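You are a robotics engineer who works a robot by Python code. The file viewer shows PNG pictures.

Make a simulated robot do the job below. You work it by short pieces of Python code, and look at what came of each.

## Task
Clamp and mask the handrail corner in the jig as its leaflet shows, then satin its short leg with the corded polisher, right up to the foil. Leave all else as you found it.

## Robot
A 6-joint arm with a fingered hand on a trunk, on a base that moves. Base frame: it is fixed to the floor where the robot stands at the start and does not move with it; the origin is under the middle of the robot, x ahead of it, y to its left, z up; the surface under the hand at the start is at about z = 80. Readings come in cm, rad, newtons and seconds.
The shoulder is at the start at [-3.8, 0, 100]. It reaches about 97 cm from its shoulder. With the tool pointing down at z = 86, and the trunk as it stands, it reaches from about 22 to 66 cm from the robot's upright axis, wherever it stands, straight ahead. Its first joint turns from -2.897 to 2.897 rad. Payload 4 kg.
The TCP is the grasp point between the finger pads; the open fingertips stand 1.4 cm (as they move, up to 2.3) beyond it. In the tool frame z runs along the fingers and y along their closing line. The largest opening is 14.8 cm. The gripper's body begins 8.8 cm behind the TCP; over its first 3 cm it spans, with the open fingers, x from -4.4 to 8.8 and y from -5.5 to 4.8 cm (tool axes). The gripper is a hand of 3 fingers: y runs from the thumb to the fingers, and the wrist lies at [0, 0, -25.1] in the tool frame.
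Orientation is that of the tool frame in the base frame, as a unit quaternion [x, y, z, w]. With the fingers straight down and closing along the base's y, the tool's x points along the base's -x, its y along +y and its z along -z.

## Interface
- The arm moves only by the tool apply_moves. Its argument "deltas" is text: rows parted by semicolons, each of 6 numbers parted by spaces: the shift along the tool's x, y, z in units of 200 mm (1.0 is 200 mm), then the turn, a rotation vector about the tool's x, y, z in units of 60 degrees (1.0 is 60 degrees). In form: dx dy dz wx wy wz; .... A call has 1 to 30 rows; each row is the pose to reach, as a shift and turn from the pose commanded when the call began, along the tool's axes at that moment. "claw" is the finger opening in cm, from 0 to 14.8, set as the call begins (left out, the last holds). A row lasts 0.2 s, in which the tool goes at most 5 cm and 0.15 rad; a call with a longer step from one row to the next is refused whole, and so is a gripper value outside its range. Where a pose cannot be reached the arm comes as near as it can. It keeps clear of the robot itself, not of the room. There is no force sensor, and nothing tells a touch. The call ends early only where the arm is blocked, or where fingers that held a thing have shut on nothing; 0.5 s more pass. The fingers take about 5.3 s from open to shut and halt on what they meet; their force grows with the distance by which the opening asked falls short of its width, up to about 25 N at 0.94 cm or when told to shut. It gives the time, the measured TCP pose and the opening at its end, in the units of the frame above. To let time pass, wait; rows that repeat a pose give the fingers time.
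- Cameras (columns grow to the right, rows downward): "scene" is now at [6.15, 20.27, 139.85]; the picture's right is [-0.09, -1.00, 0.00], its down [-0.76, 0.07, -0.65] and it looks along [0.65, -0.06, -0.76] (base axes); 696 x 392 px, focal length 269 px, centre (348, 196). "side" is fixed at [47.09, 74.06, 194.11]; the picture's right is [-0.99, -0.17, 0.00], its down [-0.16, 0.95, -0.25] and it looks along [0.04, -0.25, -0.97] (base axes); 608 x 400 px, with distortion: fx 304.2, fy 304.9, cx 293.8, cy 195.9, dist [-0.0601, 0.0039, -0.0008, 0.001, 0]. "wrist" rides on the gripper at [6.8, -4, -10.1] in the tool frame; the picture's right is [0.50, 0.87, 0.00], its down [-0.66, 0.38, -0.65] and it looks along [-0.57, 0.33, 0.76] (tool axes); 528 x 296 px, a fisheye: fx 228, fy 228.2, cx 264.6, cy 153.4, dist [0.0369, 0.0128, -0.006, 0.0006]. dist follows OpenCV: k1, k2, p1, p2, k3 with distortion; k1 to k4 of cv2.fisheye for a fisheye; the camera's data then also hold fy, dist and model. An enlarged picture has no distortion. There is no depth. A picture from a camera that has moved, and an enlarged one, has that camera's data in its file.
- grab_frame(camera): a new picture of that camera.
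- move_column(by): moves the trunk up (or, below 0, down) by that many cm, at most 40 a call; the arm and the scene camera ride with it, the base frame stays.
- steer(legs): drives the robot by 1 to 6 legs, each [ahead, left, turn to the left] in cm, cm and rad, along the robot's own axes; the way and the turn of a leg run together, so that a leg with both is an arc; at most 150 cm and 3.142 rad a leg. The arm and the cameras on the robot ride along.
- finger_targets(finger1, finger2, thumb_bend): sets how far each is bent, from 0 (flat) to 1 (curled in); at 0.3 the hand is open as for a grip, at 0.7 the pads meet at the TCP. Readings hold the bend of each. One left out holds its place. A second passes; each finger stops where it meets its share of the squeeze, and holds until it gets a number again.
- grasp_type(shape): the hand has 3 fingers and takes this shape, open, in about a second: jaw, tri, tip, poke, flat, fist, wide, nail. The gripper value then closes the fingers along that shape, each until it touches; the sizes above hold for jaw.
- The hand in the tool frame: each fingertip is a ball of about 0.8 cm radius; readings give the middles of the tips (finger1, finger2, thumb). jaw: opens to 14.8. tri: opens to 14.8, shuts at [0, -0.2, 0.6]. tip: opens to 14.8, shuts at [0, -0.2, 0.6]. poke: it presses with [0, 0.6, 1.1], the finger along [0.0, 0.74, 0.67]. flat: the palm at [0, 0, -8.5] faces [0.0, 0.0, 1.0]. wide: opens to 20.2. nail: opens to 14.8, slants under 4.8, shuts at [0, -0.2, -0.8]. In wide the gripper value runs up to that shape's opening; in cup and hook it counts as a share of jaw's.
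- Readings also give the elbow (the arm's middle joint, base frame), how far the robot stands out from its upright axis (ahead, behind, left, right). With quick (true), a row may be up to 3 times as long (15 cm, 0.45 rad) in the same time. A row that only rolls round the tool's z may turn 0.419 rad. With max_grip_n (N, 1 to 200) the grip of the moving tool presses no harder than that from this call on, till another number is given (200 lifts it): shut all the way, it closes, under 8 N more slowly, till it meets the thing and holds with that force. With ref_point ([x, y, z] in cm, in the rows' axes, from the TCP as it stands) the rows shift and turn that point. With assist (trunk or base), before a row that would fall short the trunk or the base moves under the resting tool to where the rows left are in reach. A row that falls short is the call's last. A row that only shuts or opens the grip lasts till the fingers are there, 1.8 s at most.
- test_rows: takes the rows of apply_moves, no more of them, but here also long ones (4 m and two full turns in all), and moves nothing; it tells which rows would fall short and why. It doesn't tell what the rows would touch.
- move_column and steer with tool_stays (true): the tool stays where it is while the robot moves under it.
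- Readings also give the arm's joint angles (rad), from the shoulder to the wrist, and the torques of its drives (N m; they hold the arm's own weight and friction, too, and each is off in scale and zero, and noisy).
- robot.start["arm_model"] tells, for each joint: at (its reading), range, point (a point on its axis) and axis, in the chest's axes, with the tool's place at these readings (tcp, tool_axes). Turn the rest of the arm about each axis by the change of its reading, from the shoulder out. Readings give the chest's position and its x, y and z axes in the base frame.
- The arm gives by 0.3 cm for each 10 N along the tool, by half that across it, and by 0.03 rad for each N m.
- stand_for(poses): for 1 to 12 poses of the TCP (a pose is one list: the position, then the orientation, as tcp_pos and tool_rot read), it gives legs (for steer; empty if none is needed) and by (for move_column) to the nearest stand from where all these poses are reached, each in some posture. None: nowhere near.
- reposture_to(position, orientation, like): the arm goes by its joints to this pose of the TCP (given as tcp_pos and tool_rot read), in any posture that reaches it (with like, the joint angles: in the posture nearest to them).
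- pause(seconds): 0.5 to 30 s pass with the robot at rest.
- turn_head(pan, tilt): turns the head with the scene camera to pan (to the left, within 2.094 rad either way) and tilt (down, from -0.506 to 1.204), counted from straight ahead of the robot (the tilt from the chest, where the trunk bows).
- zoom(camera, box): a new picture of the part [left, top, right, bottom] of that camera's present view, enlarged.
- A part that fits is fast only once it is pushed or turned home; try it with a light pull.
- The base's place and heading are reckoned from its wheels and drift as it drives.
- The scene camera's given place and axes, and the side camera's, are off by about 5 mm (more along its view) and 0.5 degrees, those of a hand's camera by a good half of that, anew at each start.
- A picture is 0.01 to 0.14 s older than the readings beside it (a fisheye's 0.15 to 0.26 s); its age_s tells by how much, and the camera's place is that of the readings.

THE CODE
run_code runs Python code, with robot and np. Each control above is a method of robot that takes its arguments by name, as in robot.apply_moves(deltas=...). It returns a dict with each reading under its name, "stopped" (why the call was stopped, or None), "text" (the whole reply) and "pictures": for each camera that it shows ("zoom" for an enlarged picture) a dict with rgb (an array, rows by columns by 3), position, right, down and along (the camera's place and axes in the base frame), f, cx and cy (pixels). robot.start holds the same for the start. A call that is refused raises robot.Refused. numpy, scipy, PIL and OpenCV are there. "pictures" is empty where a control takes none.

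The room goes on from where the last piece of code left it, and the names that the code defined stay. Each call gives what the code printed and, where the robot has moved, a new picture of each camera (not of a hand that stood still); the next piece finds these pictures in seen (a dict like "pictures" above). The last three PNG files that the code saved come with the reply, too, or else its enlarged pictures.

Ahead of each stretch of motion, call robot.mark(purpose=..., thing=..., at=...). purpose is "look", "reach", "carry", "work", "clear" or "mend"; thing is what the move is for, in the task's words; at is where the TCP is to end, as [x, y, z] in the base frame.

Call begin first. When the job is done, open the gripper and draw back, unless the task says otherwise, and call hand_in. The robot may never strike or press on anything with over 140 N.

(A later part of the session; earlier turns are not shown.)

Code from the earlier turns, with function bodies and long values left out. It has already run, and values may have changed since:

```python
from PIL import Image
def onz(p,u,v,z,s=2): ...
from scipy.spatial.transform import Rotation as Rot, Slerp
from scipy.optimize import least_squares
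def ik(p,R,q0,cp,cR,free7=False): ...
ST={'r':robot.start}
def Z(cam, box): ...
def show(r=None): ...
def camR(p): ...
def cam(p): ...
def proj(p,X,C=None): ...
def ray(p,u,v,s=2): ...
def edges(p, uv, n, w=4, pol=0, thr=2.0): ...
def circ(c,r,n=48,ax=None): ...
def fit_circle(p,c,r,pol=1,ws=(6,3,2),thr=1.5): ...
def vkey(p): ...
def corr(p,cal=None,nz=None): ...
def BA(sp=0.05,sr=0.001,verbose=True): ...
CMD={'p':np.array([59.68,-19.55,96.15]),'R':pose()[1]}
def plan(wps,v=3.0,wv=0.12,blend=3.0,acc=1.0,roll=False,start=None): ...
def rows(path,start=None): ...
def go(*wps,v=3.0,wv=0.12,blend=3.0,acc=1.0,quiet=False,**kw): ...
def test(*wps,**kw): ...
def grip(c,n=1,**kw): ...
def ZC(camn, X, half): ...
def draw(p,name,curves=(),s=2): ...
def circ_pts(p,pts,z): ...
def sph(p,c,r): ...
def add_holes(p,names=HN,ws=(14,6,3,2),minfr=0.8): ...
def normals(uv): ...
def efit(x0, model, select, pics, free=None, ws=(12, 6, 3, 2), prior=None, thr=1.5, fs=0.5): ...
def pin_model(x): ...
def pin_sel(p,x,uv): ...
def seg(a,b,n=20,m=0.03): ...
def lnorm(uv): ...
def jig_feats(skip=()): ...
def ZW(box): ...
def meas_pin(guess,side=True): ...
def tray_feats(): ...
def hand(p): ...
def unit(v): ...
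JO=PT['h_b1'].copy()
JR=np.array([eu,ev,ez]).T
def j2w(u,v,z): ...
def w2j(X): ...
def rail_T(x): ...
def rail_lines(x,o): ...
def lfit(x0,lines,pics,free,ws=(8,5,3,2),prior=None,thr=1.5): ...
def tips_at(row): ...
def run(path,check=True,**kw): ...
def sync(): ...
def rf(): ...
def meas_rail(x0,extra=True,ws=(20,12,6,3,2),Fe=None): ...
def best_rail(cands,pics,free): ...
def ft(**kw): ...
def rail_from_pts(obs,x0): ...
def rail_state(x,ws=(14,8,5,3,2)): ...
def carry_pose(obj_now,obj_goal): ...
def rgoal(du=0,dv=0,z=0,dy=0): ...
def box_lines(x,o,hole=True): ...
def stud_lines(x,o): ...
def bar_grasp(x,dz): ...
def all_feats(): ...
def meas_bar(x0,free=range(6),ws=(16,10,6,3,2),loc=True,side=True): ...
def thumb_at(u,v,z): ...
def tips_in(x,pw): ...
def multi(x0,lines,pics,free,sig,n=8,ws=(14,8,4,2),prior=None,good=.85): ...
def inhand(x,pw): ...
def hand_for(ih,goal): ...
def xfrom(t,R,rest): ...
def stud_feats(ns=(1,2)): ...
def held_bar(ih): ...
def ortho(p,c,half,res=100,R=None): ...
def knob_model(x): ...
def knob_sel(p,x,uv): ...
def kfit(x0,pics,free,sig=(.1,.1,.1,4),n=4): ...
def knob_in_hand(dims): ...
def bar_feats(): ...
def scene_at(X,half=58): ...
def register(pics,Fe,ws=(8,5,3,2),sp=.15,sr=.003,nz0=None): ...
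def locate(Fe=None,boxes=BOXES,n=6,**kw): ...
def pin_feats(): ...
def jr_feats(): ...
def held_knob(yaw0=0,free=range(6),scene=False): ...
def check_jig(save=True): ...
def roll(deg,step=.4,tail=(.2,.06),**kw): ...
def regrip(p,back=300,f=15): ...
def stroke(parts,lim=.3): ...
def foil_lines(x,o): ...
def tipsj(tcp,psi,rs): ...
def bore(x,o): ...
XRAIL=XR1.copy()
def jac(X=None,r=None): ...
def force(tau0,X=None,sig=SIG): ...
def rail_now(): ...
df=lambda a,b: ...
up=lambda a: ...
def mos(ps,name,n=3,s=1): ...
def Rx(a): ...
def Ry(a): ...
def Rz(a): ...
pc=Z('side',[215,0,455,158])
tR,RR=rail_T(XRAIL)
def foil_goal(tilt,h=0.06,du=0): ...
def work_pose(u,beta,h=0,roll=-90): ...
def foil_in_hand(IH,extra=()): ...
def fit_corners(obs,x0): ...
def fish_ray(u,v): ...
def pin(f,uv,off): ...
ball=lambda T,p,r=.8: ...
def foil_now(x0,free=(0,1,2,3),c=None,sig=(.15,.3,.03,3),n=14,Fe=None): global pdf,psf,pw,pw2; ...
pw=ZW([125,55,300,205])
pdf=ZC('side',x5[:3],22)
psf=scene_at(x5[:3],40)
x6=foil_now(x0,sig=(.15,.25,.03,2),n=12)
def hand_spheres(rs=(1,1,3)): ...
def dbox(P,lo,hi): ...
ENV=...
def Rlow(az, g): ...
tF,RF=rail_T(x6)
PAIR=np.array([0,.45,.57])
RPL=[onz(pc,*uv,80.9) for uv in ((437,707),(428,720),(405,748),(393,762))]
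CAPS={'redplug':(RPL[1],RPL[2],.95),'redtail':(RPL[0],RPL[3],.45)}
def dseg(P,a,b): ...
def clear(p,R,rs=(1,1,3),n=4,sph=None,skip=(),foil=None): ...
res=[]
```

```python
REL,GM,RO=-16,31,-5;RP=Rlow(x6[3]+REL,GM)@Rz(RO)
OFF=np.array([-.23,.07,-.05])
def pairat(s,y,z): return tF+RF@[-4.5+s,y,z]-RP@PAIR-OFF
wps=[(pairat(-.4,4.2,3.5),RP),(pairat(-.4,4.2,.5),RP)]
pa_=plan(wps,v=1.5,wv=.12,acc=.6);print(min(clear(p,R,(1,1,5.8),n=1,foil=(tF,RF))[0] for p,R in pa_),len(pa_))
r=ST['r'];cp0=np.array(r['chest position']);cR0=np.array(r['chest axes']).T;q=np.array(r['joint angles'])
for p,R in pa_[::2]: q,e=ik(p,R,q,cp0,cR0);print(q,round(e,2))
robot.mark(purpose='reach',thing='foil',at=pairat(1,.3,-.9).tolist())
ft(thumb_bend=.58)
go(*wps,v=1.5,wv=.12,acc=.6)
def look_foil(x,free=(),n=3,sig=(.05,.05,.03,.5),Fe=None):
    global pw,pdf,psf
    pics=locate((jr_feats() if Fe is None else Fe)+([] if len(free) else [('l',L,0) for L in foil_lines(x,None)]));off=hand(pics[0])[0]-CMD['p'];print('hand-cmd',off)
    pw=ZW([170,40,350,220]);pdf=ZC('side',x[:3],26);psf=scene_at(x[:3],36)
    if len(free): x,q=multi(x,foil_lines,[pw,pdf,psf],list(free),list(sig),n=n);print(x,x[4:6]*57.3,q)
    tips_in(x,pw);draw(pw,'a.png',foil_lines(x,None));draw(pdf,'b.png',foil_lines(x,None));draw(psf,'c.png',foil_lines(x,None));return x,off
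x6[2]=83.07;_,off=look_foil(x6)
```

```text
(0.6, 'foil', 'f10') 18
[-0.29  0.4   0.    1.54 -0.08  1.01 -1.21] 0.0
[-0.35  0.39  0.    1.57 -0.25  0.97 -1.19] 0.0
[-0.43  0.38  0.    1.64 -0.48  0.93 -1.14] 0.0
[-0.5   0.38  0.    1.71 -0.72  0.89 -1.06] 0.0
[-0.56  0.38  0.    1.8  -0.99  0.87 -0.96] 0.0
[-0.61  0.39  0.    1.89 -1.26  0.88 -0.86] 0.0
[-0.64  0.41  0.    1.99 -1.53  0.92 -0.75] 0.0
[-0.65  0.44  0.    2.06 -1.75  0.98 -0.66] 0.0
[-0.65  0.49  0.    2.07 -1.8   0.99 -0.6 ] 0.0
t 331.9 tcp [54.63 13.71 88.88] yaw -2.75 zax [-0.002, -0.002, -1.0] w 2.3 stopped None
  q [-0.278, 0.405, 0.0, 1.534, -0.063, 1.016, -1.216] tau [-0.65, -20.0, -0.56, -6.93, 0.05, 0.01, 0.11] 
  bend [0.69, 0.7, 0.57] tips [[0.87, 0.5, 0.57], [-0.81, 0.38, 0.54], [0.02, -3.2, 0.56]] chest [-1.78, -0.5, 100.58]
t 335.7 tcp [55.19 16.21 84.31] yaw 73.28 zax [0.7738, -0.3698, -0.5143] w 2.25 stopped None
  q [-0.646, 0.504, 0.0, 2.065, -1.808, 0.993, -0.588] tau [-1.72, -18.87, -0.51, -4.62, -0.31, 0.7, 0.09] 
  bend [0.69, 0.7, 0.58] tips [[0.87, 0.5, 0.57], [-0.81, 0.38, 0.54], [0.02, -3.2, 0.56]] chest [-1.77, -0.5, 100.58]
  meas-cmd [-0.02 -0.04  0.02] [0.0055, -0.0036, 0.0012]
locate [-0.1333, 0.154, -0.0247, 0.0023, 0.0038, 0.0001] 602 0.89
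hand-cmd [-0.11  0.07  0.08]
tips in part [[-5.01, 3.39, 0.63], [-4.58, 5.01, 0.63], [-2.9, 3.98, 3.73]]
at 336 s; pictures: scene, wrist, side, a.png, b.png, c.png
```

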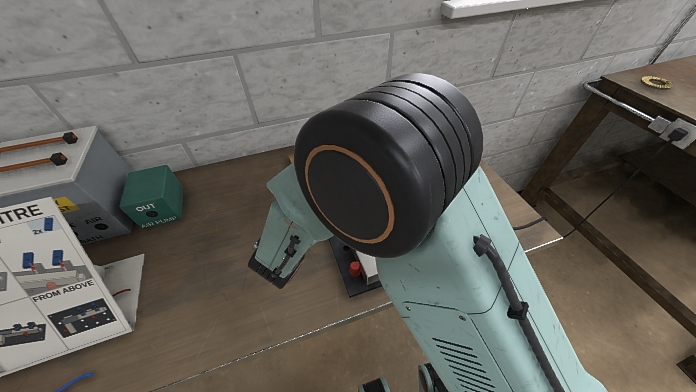

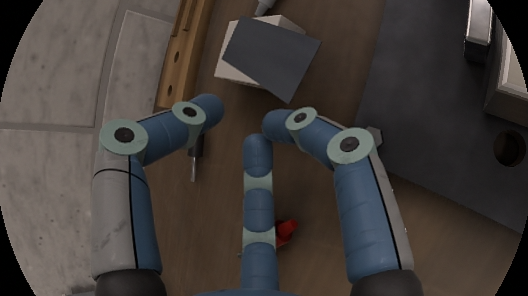

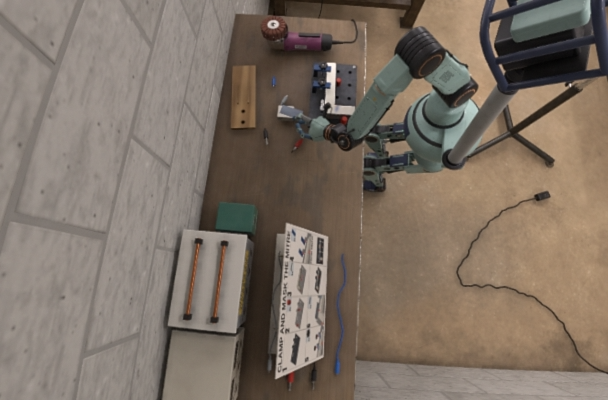

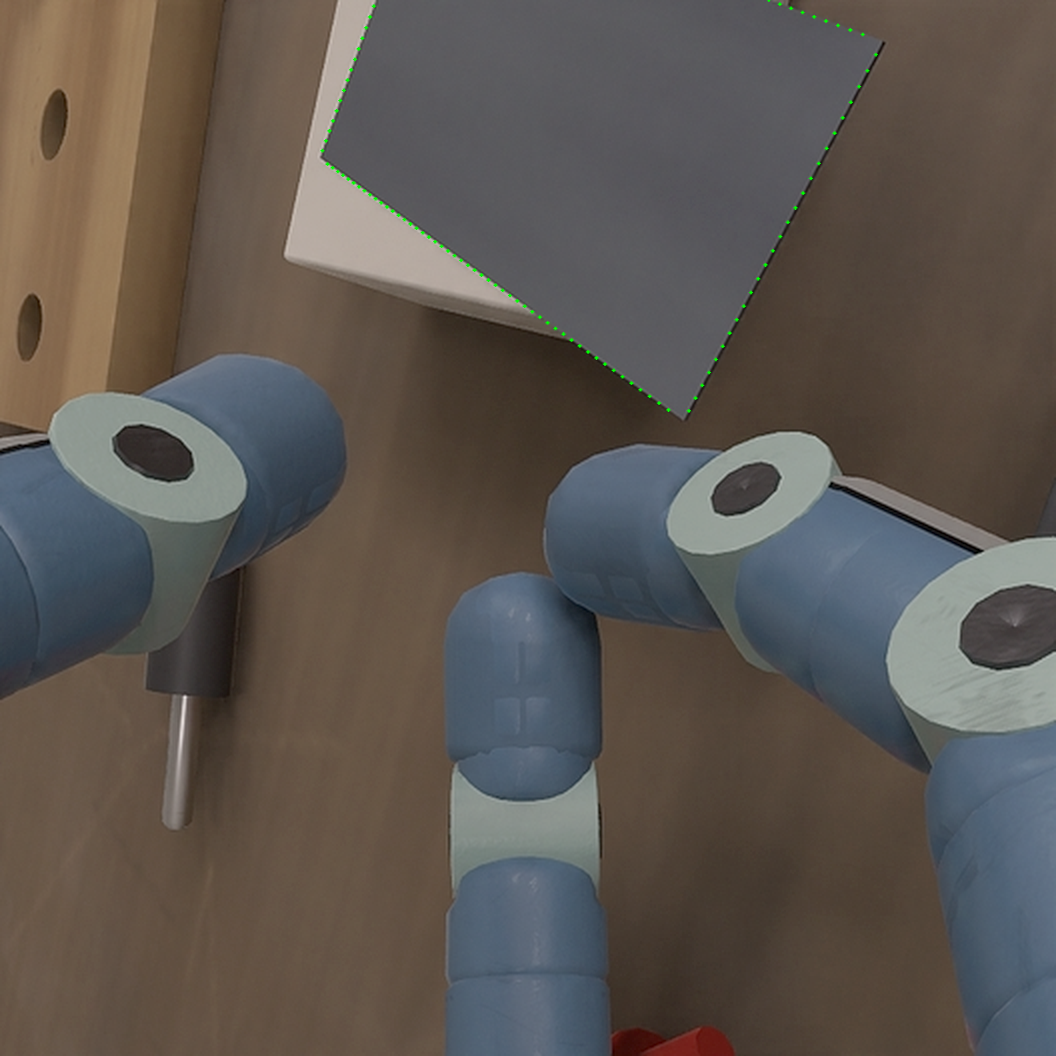

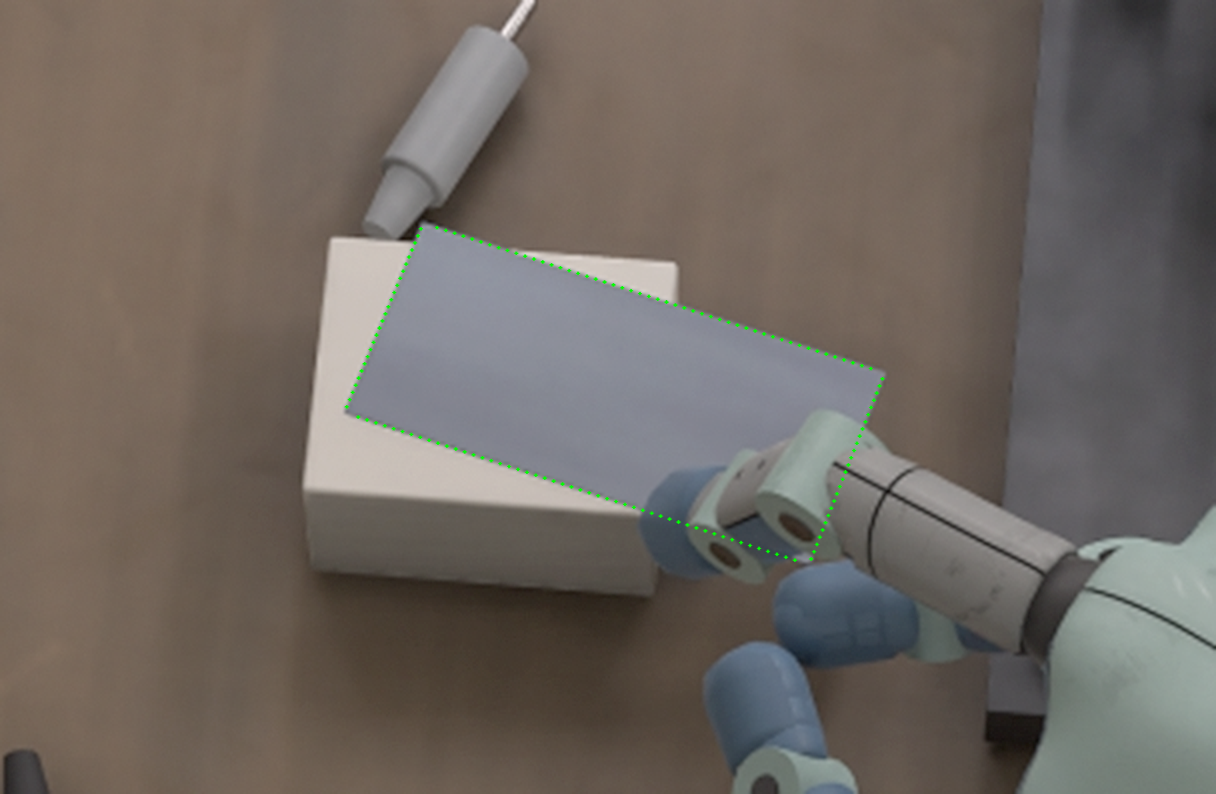

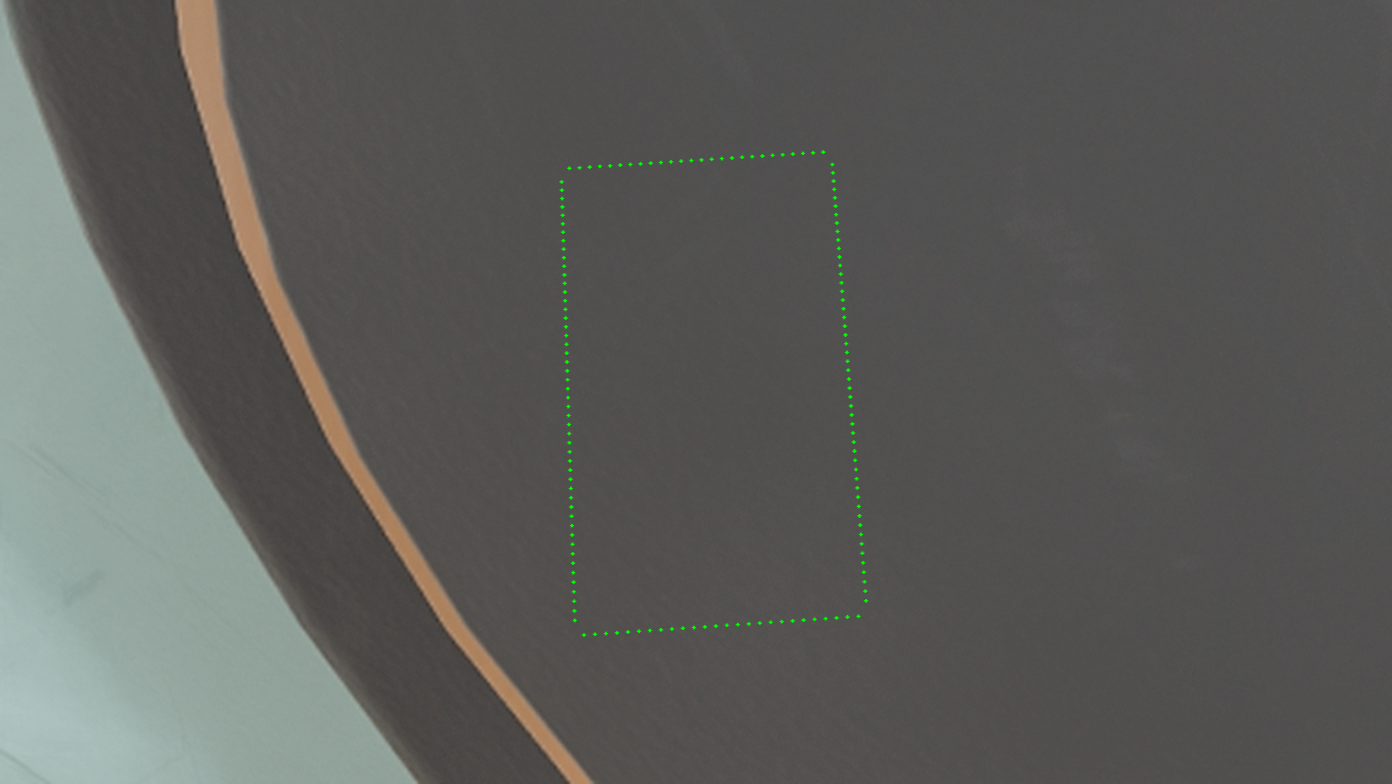

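```python
OFF=off.copy()
go((pairat(-.3,4.15,-.65),None),(pairat(.2,4.05,-1.08),None),(pairat(.7,2.8,-1.08),None),(pairat(.85,.15,-1.06),None),v=.7,acc=.4,blend=.4)
def look_foil(x,free=(),n=3,sig=(.05,.05,.03,.5),Fe=None,box=(150,40,330,220)):
    global pw,pdf
    pics=locate((jr_feats() if Fe is None else Fe)+([] if len(free) else [('l',L,0) for L in foil_lines(x,None)]));off=hand(pics[0])[0]-CMD['p'];print('hand-cmd',off)
    pw=ZW(list(box));pdf=ZC('side',x[:3],26)
    if len(free): x,q=multi(x,foil_lines,[pw,pdf],list(free),list(sig),n=n);print(x,x[4:6]*57.3,q)
    tips_in(x,pw);draw(pw,'a.png',foil_lines(x,None));draw(pdf,'b.png',foil_lines(x,None));return x,off
x7,off=look_foil(x6,free=(0,1,3))
```

```text
t 338.2 tcp [55.62 11.94 82.69] yaw 73.28 zax [0.7738, -0.3698, -0.5143] w 2.25 stopped None
  q [-0.555, 0.51, 0.0, 2.131, -1.941, 0.969, -0.49] tau [-1.4, -18.39, -0.56, -4.31, -0.22, 0.82, 0.1] 
  bend [0.69, 0.7, 0.58] tips [[0.87, 0.5, 0.57], [-0.81, 0.38, 0.54], [0.02, -3.2, 0.56]] chest [-1.78, -0.5, 100.58]
  meas-cmd [-0.01 -0.11  0.09] [0.0055, -0.0036, 0.0012]
locate [-0.1253, 0.1307, -0.159, 0.0036, 0.0039, 0.0013] 210 0.81
hand-cmd [-0.15  0.02 -0.11]
[59.29 11.06 83.07 -9.71  0.    0.    8.99  4.11] [0. 0.] (269, 0.56)
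tips in part [[-3.93, -0.6, -1.24], [-3.5, 1.03, -1.24], [-1.82, -0.0, 1.86]]
at 338 s; pictures: scene, wrist, side, a.png, b.png
```

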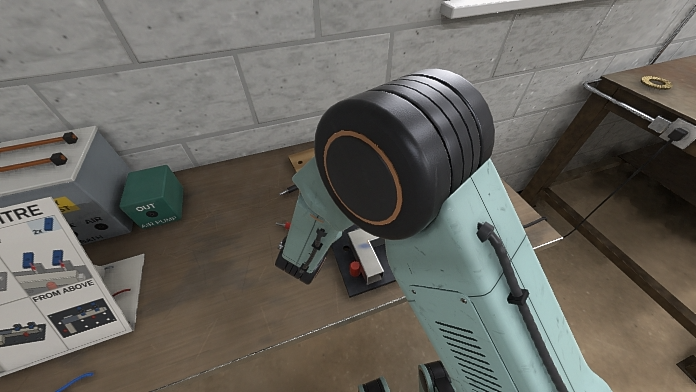

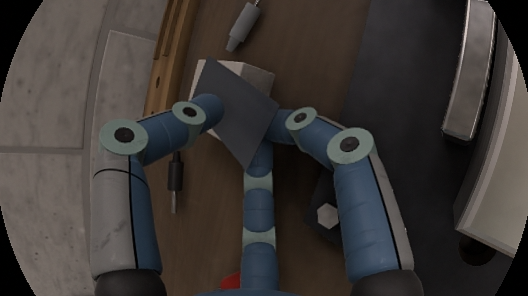

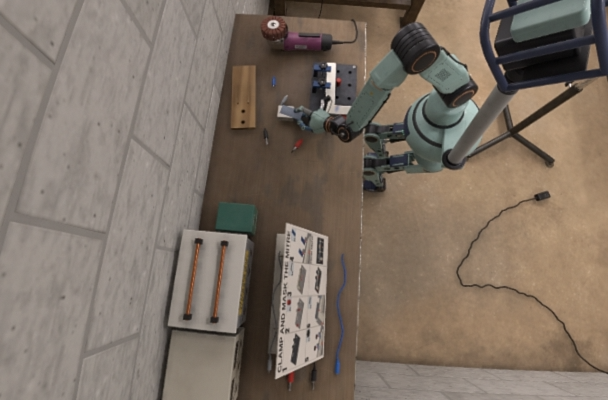

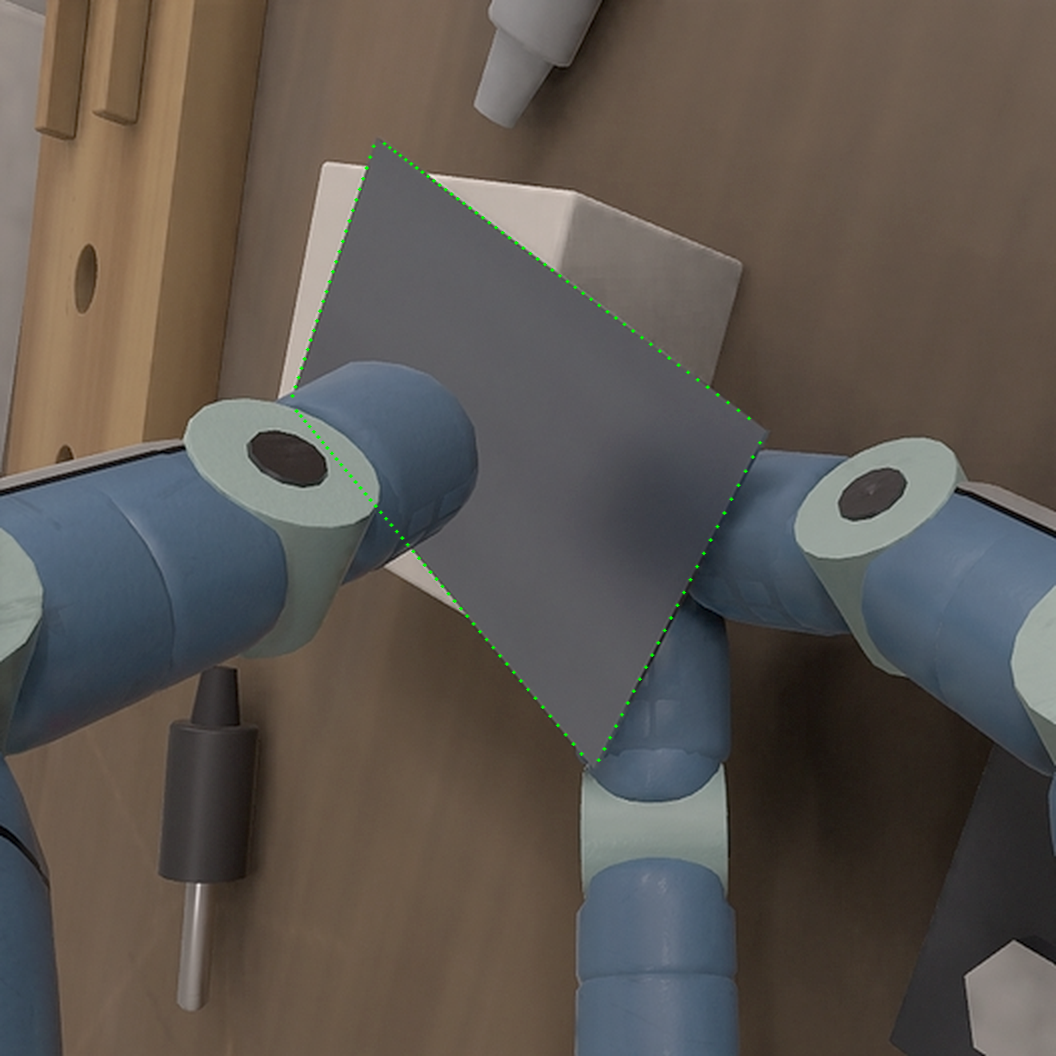

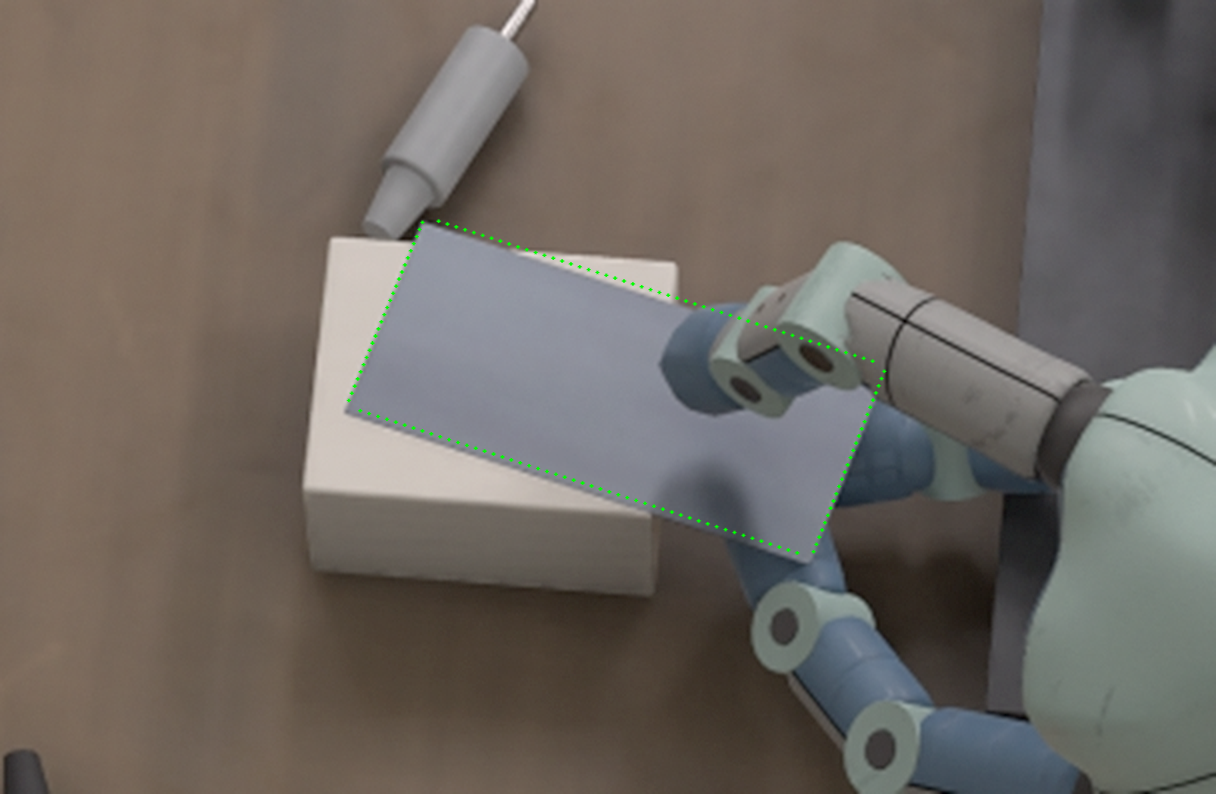

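```python
go((CMD['p']+RF@[.15,0,.5],None),v=.3,acc=.3)
ft(thumb_bend=.85)
x7,off=look_foil(x6,free=range(6),sig=(.1,.1,.1,1,.02,.02),n=8)
```

```text
t 339.0 tcp [55.79 11.92 83.09] yaw 73.28 zax [0.7738, -0.3698, -0.5143] w 2.25 stopped None
  q [-0.552, 0.497, 0.0, 2.128, -1.932, 0.962, -0.508] tau [-1.3, -18.31, -0.3, -4.58, -0.23, 0.7, 0.08] 
  bend [0.69, 0.7, 0.58] tips [[0.87, 0.5, 0.57], [-0.81, 0.38, 0.54], [0.02, -3.2, 0.56]] chest [-1.78, -0.51, 100.58]
  meas-cmd [ 0.01 -0.1  -0.01] [0.0055, -0.0036, 0.0012]
t 340.3 tcp [55.8  11.93 83.09] yaw 73.28 zax [0.7738, -0.3698, -0.5143] w 0.23 stopped None
  q [-0.552, 0.497, 0.0, 2.128, -1.934, 0.963, -0.506] tau [-1.61, -18.01, -0.48, -4.1, -0.25, 0.75, 0.14] 
  bend [0.69, 0.69, 0.66] tips [[0.87, 0.62, 0.58], [-0.86, 0.4, 0.65], [-0.02, -0.78, 0.05]] chest [-1.78, -0.5, 100.58]
locate [-0.0796, 0.1087, -0.115, 0.0028, 0.0008, 0.0023] 222 0.77
hand-cmd [-0.12  0.03 -0.14]
[ 59.17  11.19  83.12 -10.48  -0.    -0.     8.99   4.11] [-0.03 -0.26] (250, 0.71)
tips in part [[-3.65, -0.74, -0.91], [-3.1, 0.92, -0.88], [-3.16, 0.17, 0.49]]
at 340 s; pictures: scene, wrist, side, a.png, b.png
```

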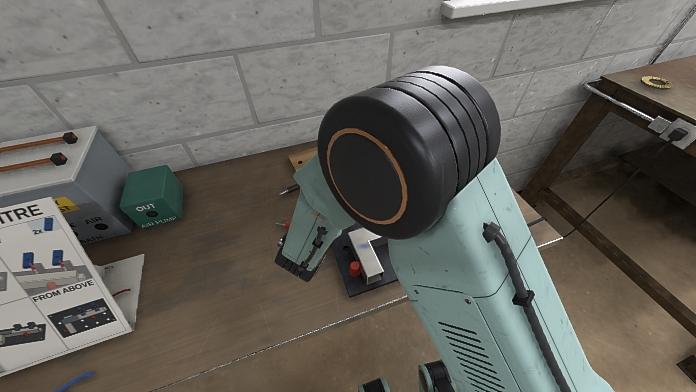

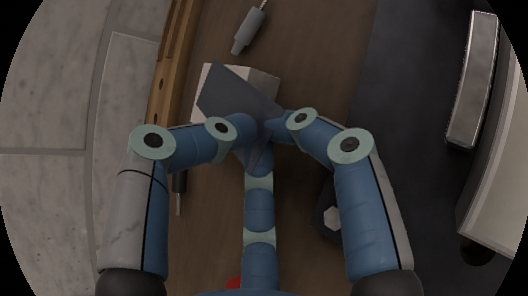

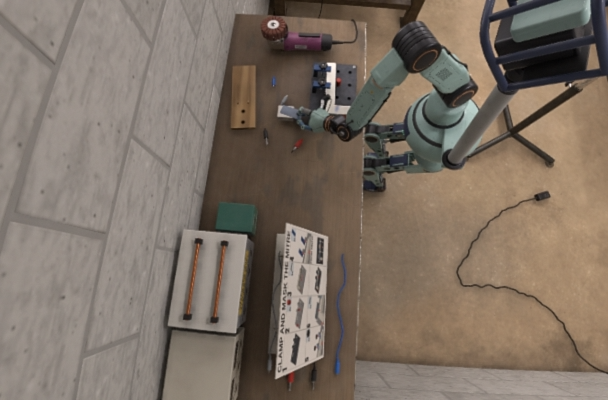

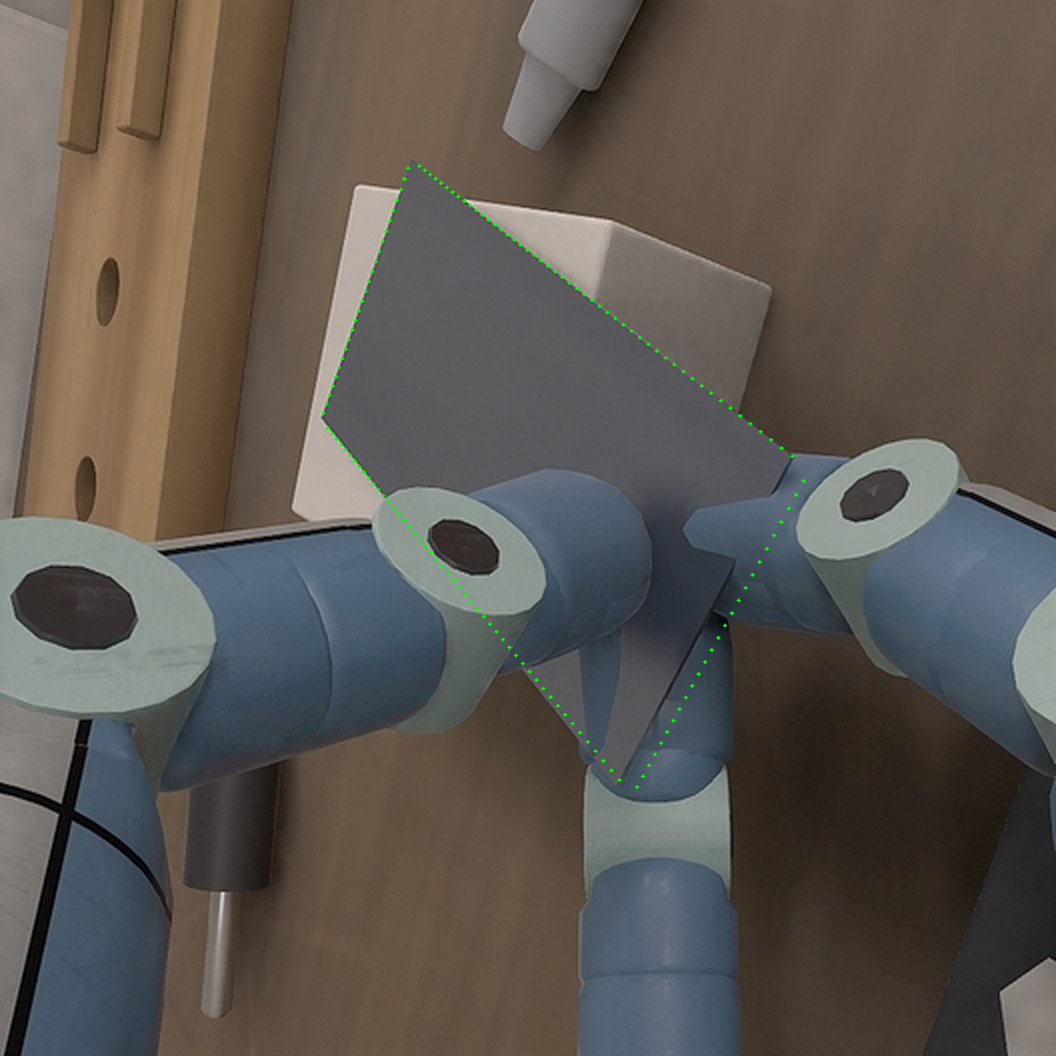

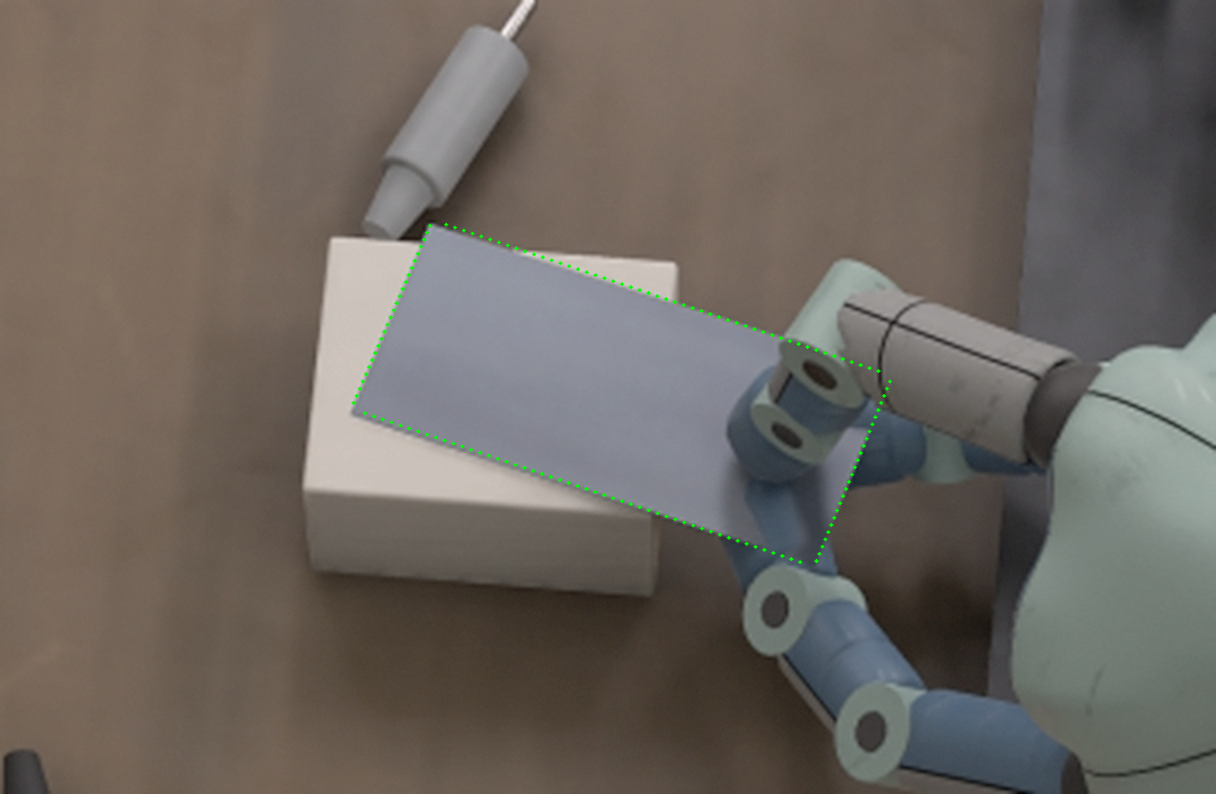

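```python
pwF=pw
robot.mark(purpose='carry',thing='foil',at=(tR+RR@[-2,1.2,4]).tolist())
go((CMD['p']+[0,0,2],None),v=.6,acc=.3)
x0=x7.copy();x0[2]+=2
x8,off=look_foil(x0,free=range(6),sig=(.1,.1,.1,1,.02,.02),n=8);Image.fromarray(df(pw,pwF)).save('c.png')
```

```text
t 341.8 tcp [55.85 11.88 85.13] yaw 73.28 zax [0.7738, -0.3698, -0.5143] w 0.04 stopped None
  q [-0.557, 0.447, 0.0, 2.133, -1.899, 0.949, -0.559] tau [-0.87, -17.92, -0.52, -4.7, -0.24, 0.69, 0.04] 
  bend [0.69, 0.69, 0.67] tips [[0.89, 0.43, 0.68], [-0.91, 0.48, 0.54], [0.06, -0.69, 0.13]] chest [-1.78, -0.5, 100.58]
  meas-cmd [ 0.07 -0.14  0.03] [0.0055, -0.0036, 0.0012]
locate [-0.0254, 0.2148, -0.1704, 0.0036, 0.0037, 0.0003] 302 0.78
hand-cmd [-0.14  0.02 -0.19]
[ 59.06  11.21  84.43 -10.13  -0.04   0.17   8.99   4.11] [-2.45  9.71] (278, 0.79)
tips in part [[-3.3, -0.76, -0.77], [-3.03, 1.02, -0.74], [-3.19, 0.05, 0.48]]
at 342 s; pictures: scene, wrist, side, a.png, b.png, c.png
```

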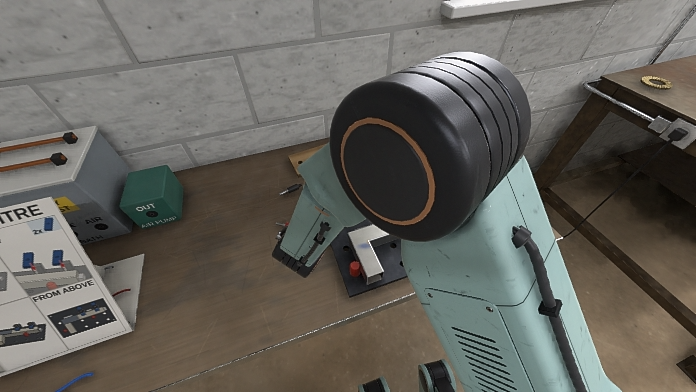

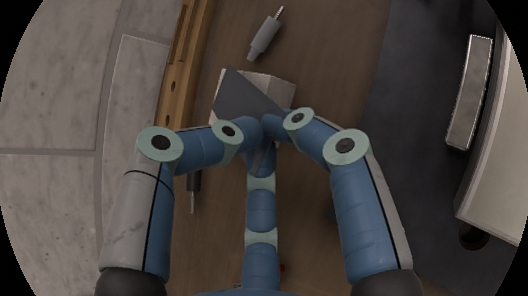

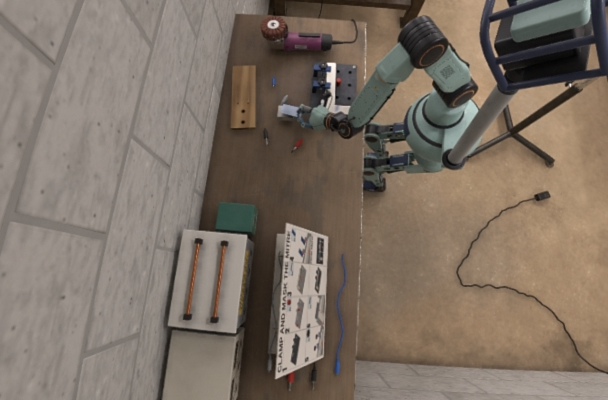

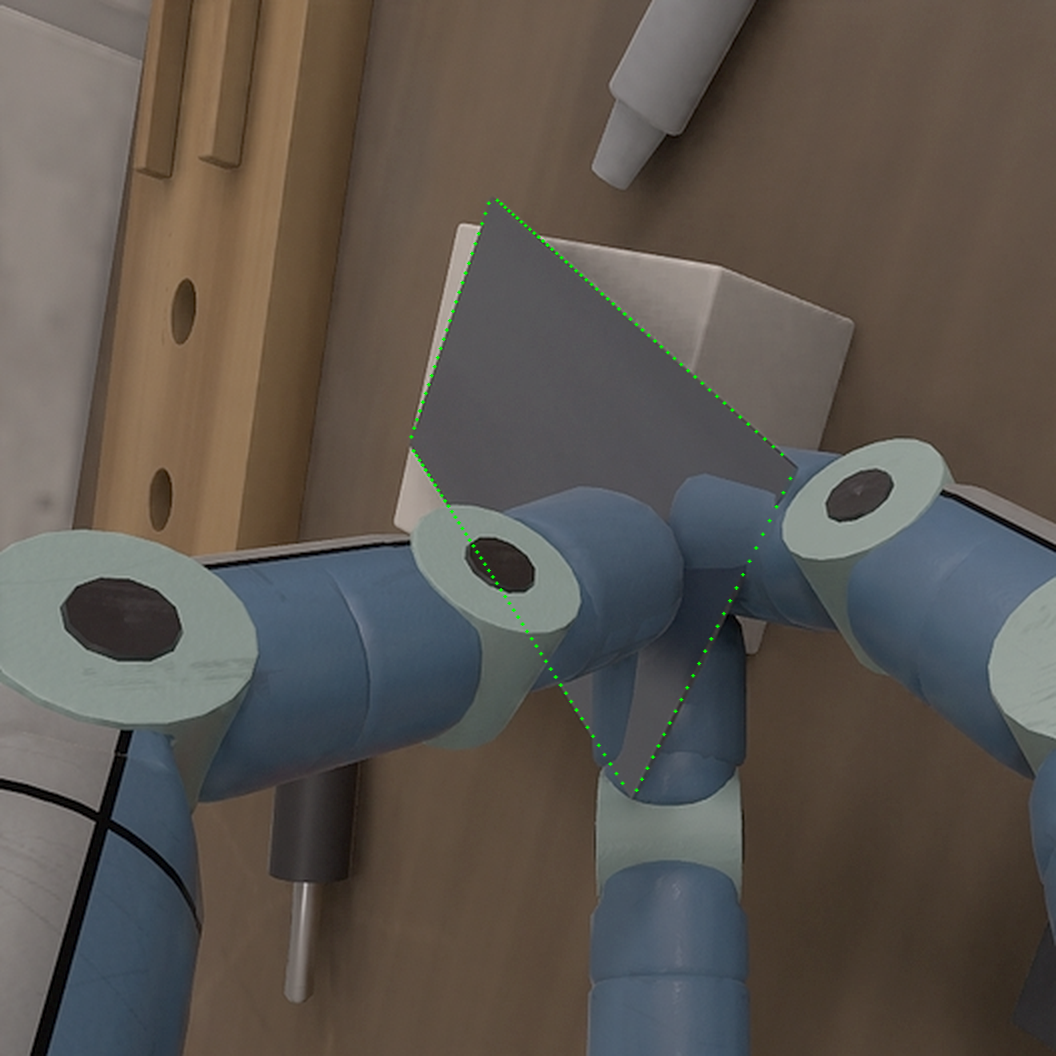

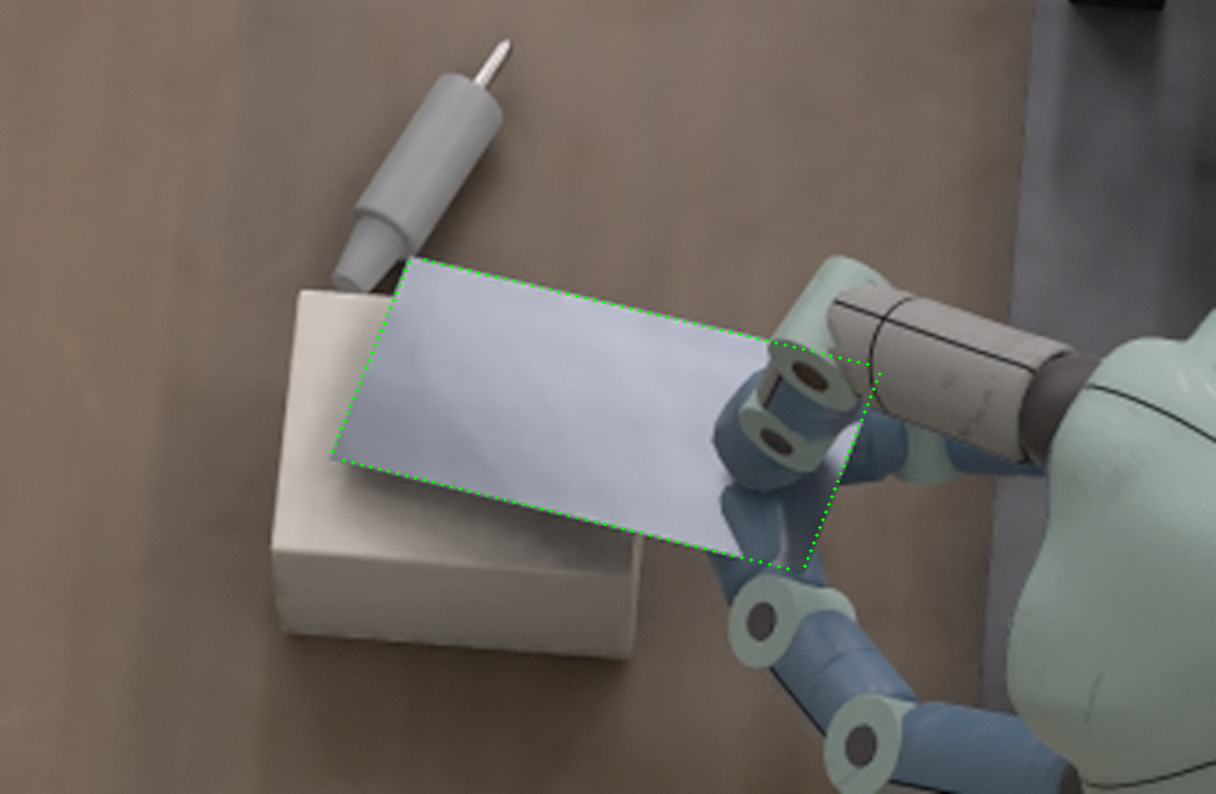

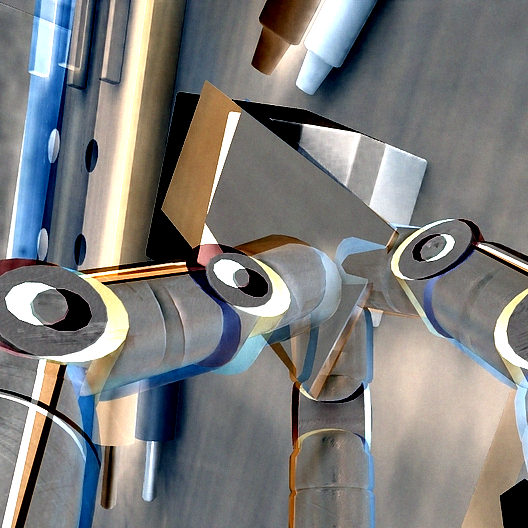

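```python
IHF=inhand(x8,pw);pwF=pw
def fgoal(d,h,pitch=0,du=0):
    R=RR@Rz(-90)@Ry(pitch);far=tR+RR@np.array([-2+du,-9+d,4.06+h]);return far-R@np.array([4.5,0,0]),R
OFF=np.array([-.13,.04,-.05])
p1,R1=hand_for(IHF,fgoal(2.7,2.8,3));p2,R2=hand_for(IHF,fgoal(2.7,1.0,3));p3,R3=hand_for(IHF,fgoal(2.7,0,0))
print(p3,R3[:,2],clear(p3,R3,(1,1,.8)))
wps=[(CMD['p']+[-1,.3,2.6],None),(p1-OFF+[1,0,0],R1),(p2-OFF,R2)]
pa_=plan(wps,v=1.5,wv=.11,acc=.5,blend=1.5);print(min(clear(p,R,(1,1,.8),n=1)[0] for p,R in pa_),len(pa_))
print(ik(p3,R3,[-.6,.8,0,1.5,-.8,1.8,-.4],cp0,cR0))
robot.mark(purpose='carry',thing='foil',at=p3.tolist())
go(*wps,v=1.5,wv=.11,acc=.5,blend=1.5)
def xof(t,R):
    y=np.degrees(np.arctan2(R[1,0],R[0,0]));s=least_squares(lambda a:Rot.from_matrix(rail_T(np.r_[t,a])[1]@R.T).as_rotvec(),[y,0,0]);return np.r_[t,s.x,8.99,4.11]
def frel(x):
    t,R=rail_T(x);print('corners on rail',[((t+R@[a*4.495,b*2.055,0]-tR)@RR).round(2).tolist() for a,b in((-1,1),(1,1),(1,-1),(-1,-1))],'yaw',round(x[3]+90-XRAIL[3],2))
x9,off=look_foil(xof(*fgoal(2.7,1.0,3)),free=range(6),sig=(.1,.1,.15,1,.02,.03),n=10);frel(x9);Image.fromarray(df(pw,pwF)).save('c.png')
```

```text
[43.85 12.07 85.21] [-0.11 -0.92 -0.38] [(0.17, 'long', 'th0'), (0.17, 'short', 'th0'), (1.95, 'plate', 'f11'), (2.31, 'pinL2', 'f11')]
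(0.53, 'long', 'f20') 18
(array([-0.66,  0.79,  0.  ,  1.5 , -0.8 ,  1.76, -0.4 ]), np.float64(2.007349779318003e-14))
t 345.6 tcp [44.03 11.89 86.65] yaw -6.54 zax [-0.1135, -0.8971, -0.427] w 0.03 stopped None
  q [-0.656, 0.737, 0.0, 1.517, -0.778, 1.733, -0.438] tau [-2.82, -22.27, -0.43, -5.08, -0.31, 0.74, 0.07] 
  bend [0.69, 0.69, 0.67] tips [[0.89, 0.43, 0.68], [-0.91, 0.48, 0.54], [0.06, -0.69, 0.13]] chest [-1.77, -0.5, 100.58]
  meas-cmd [ 0.05 -0.14 -0.03] [-0.0017, 0.0034, 0.0012]
locate [-0.0933, -0.1079, 0.021, 0.0004, -0.0015, 0.0012] 1127 0.71
hand-cmd [-0.15 -0.15  0.18]
[ 44.02   8.44  86.78 -82.97  -0.     0.06   8.99   4.11] [-0.04  3.69] (264, 0.74)
tips in part [[-3.18, -0.75, -0.8], [-2.89, 1.04, -0.77], [-3.08, 0.06, 0.45]]
corners on rail [[-0.02, 2.64, 5.81], [0.1, -6.33, 5.23], [-4.01, -6.39, 5.24], [-4.13, 2.58, 5.81]] yaw 0.76
at 346 s; pictures: scene, wrist, side, a.png, b.png, c.png
```

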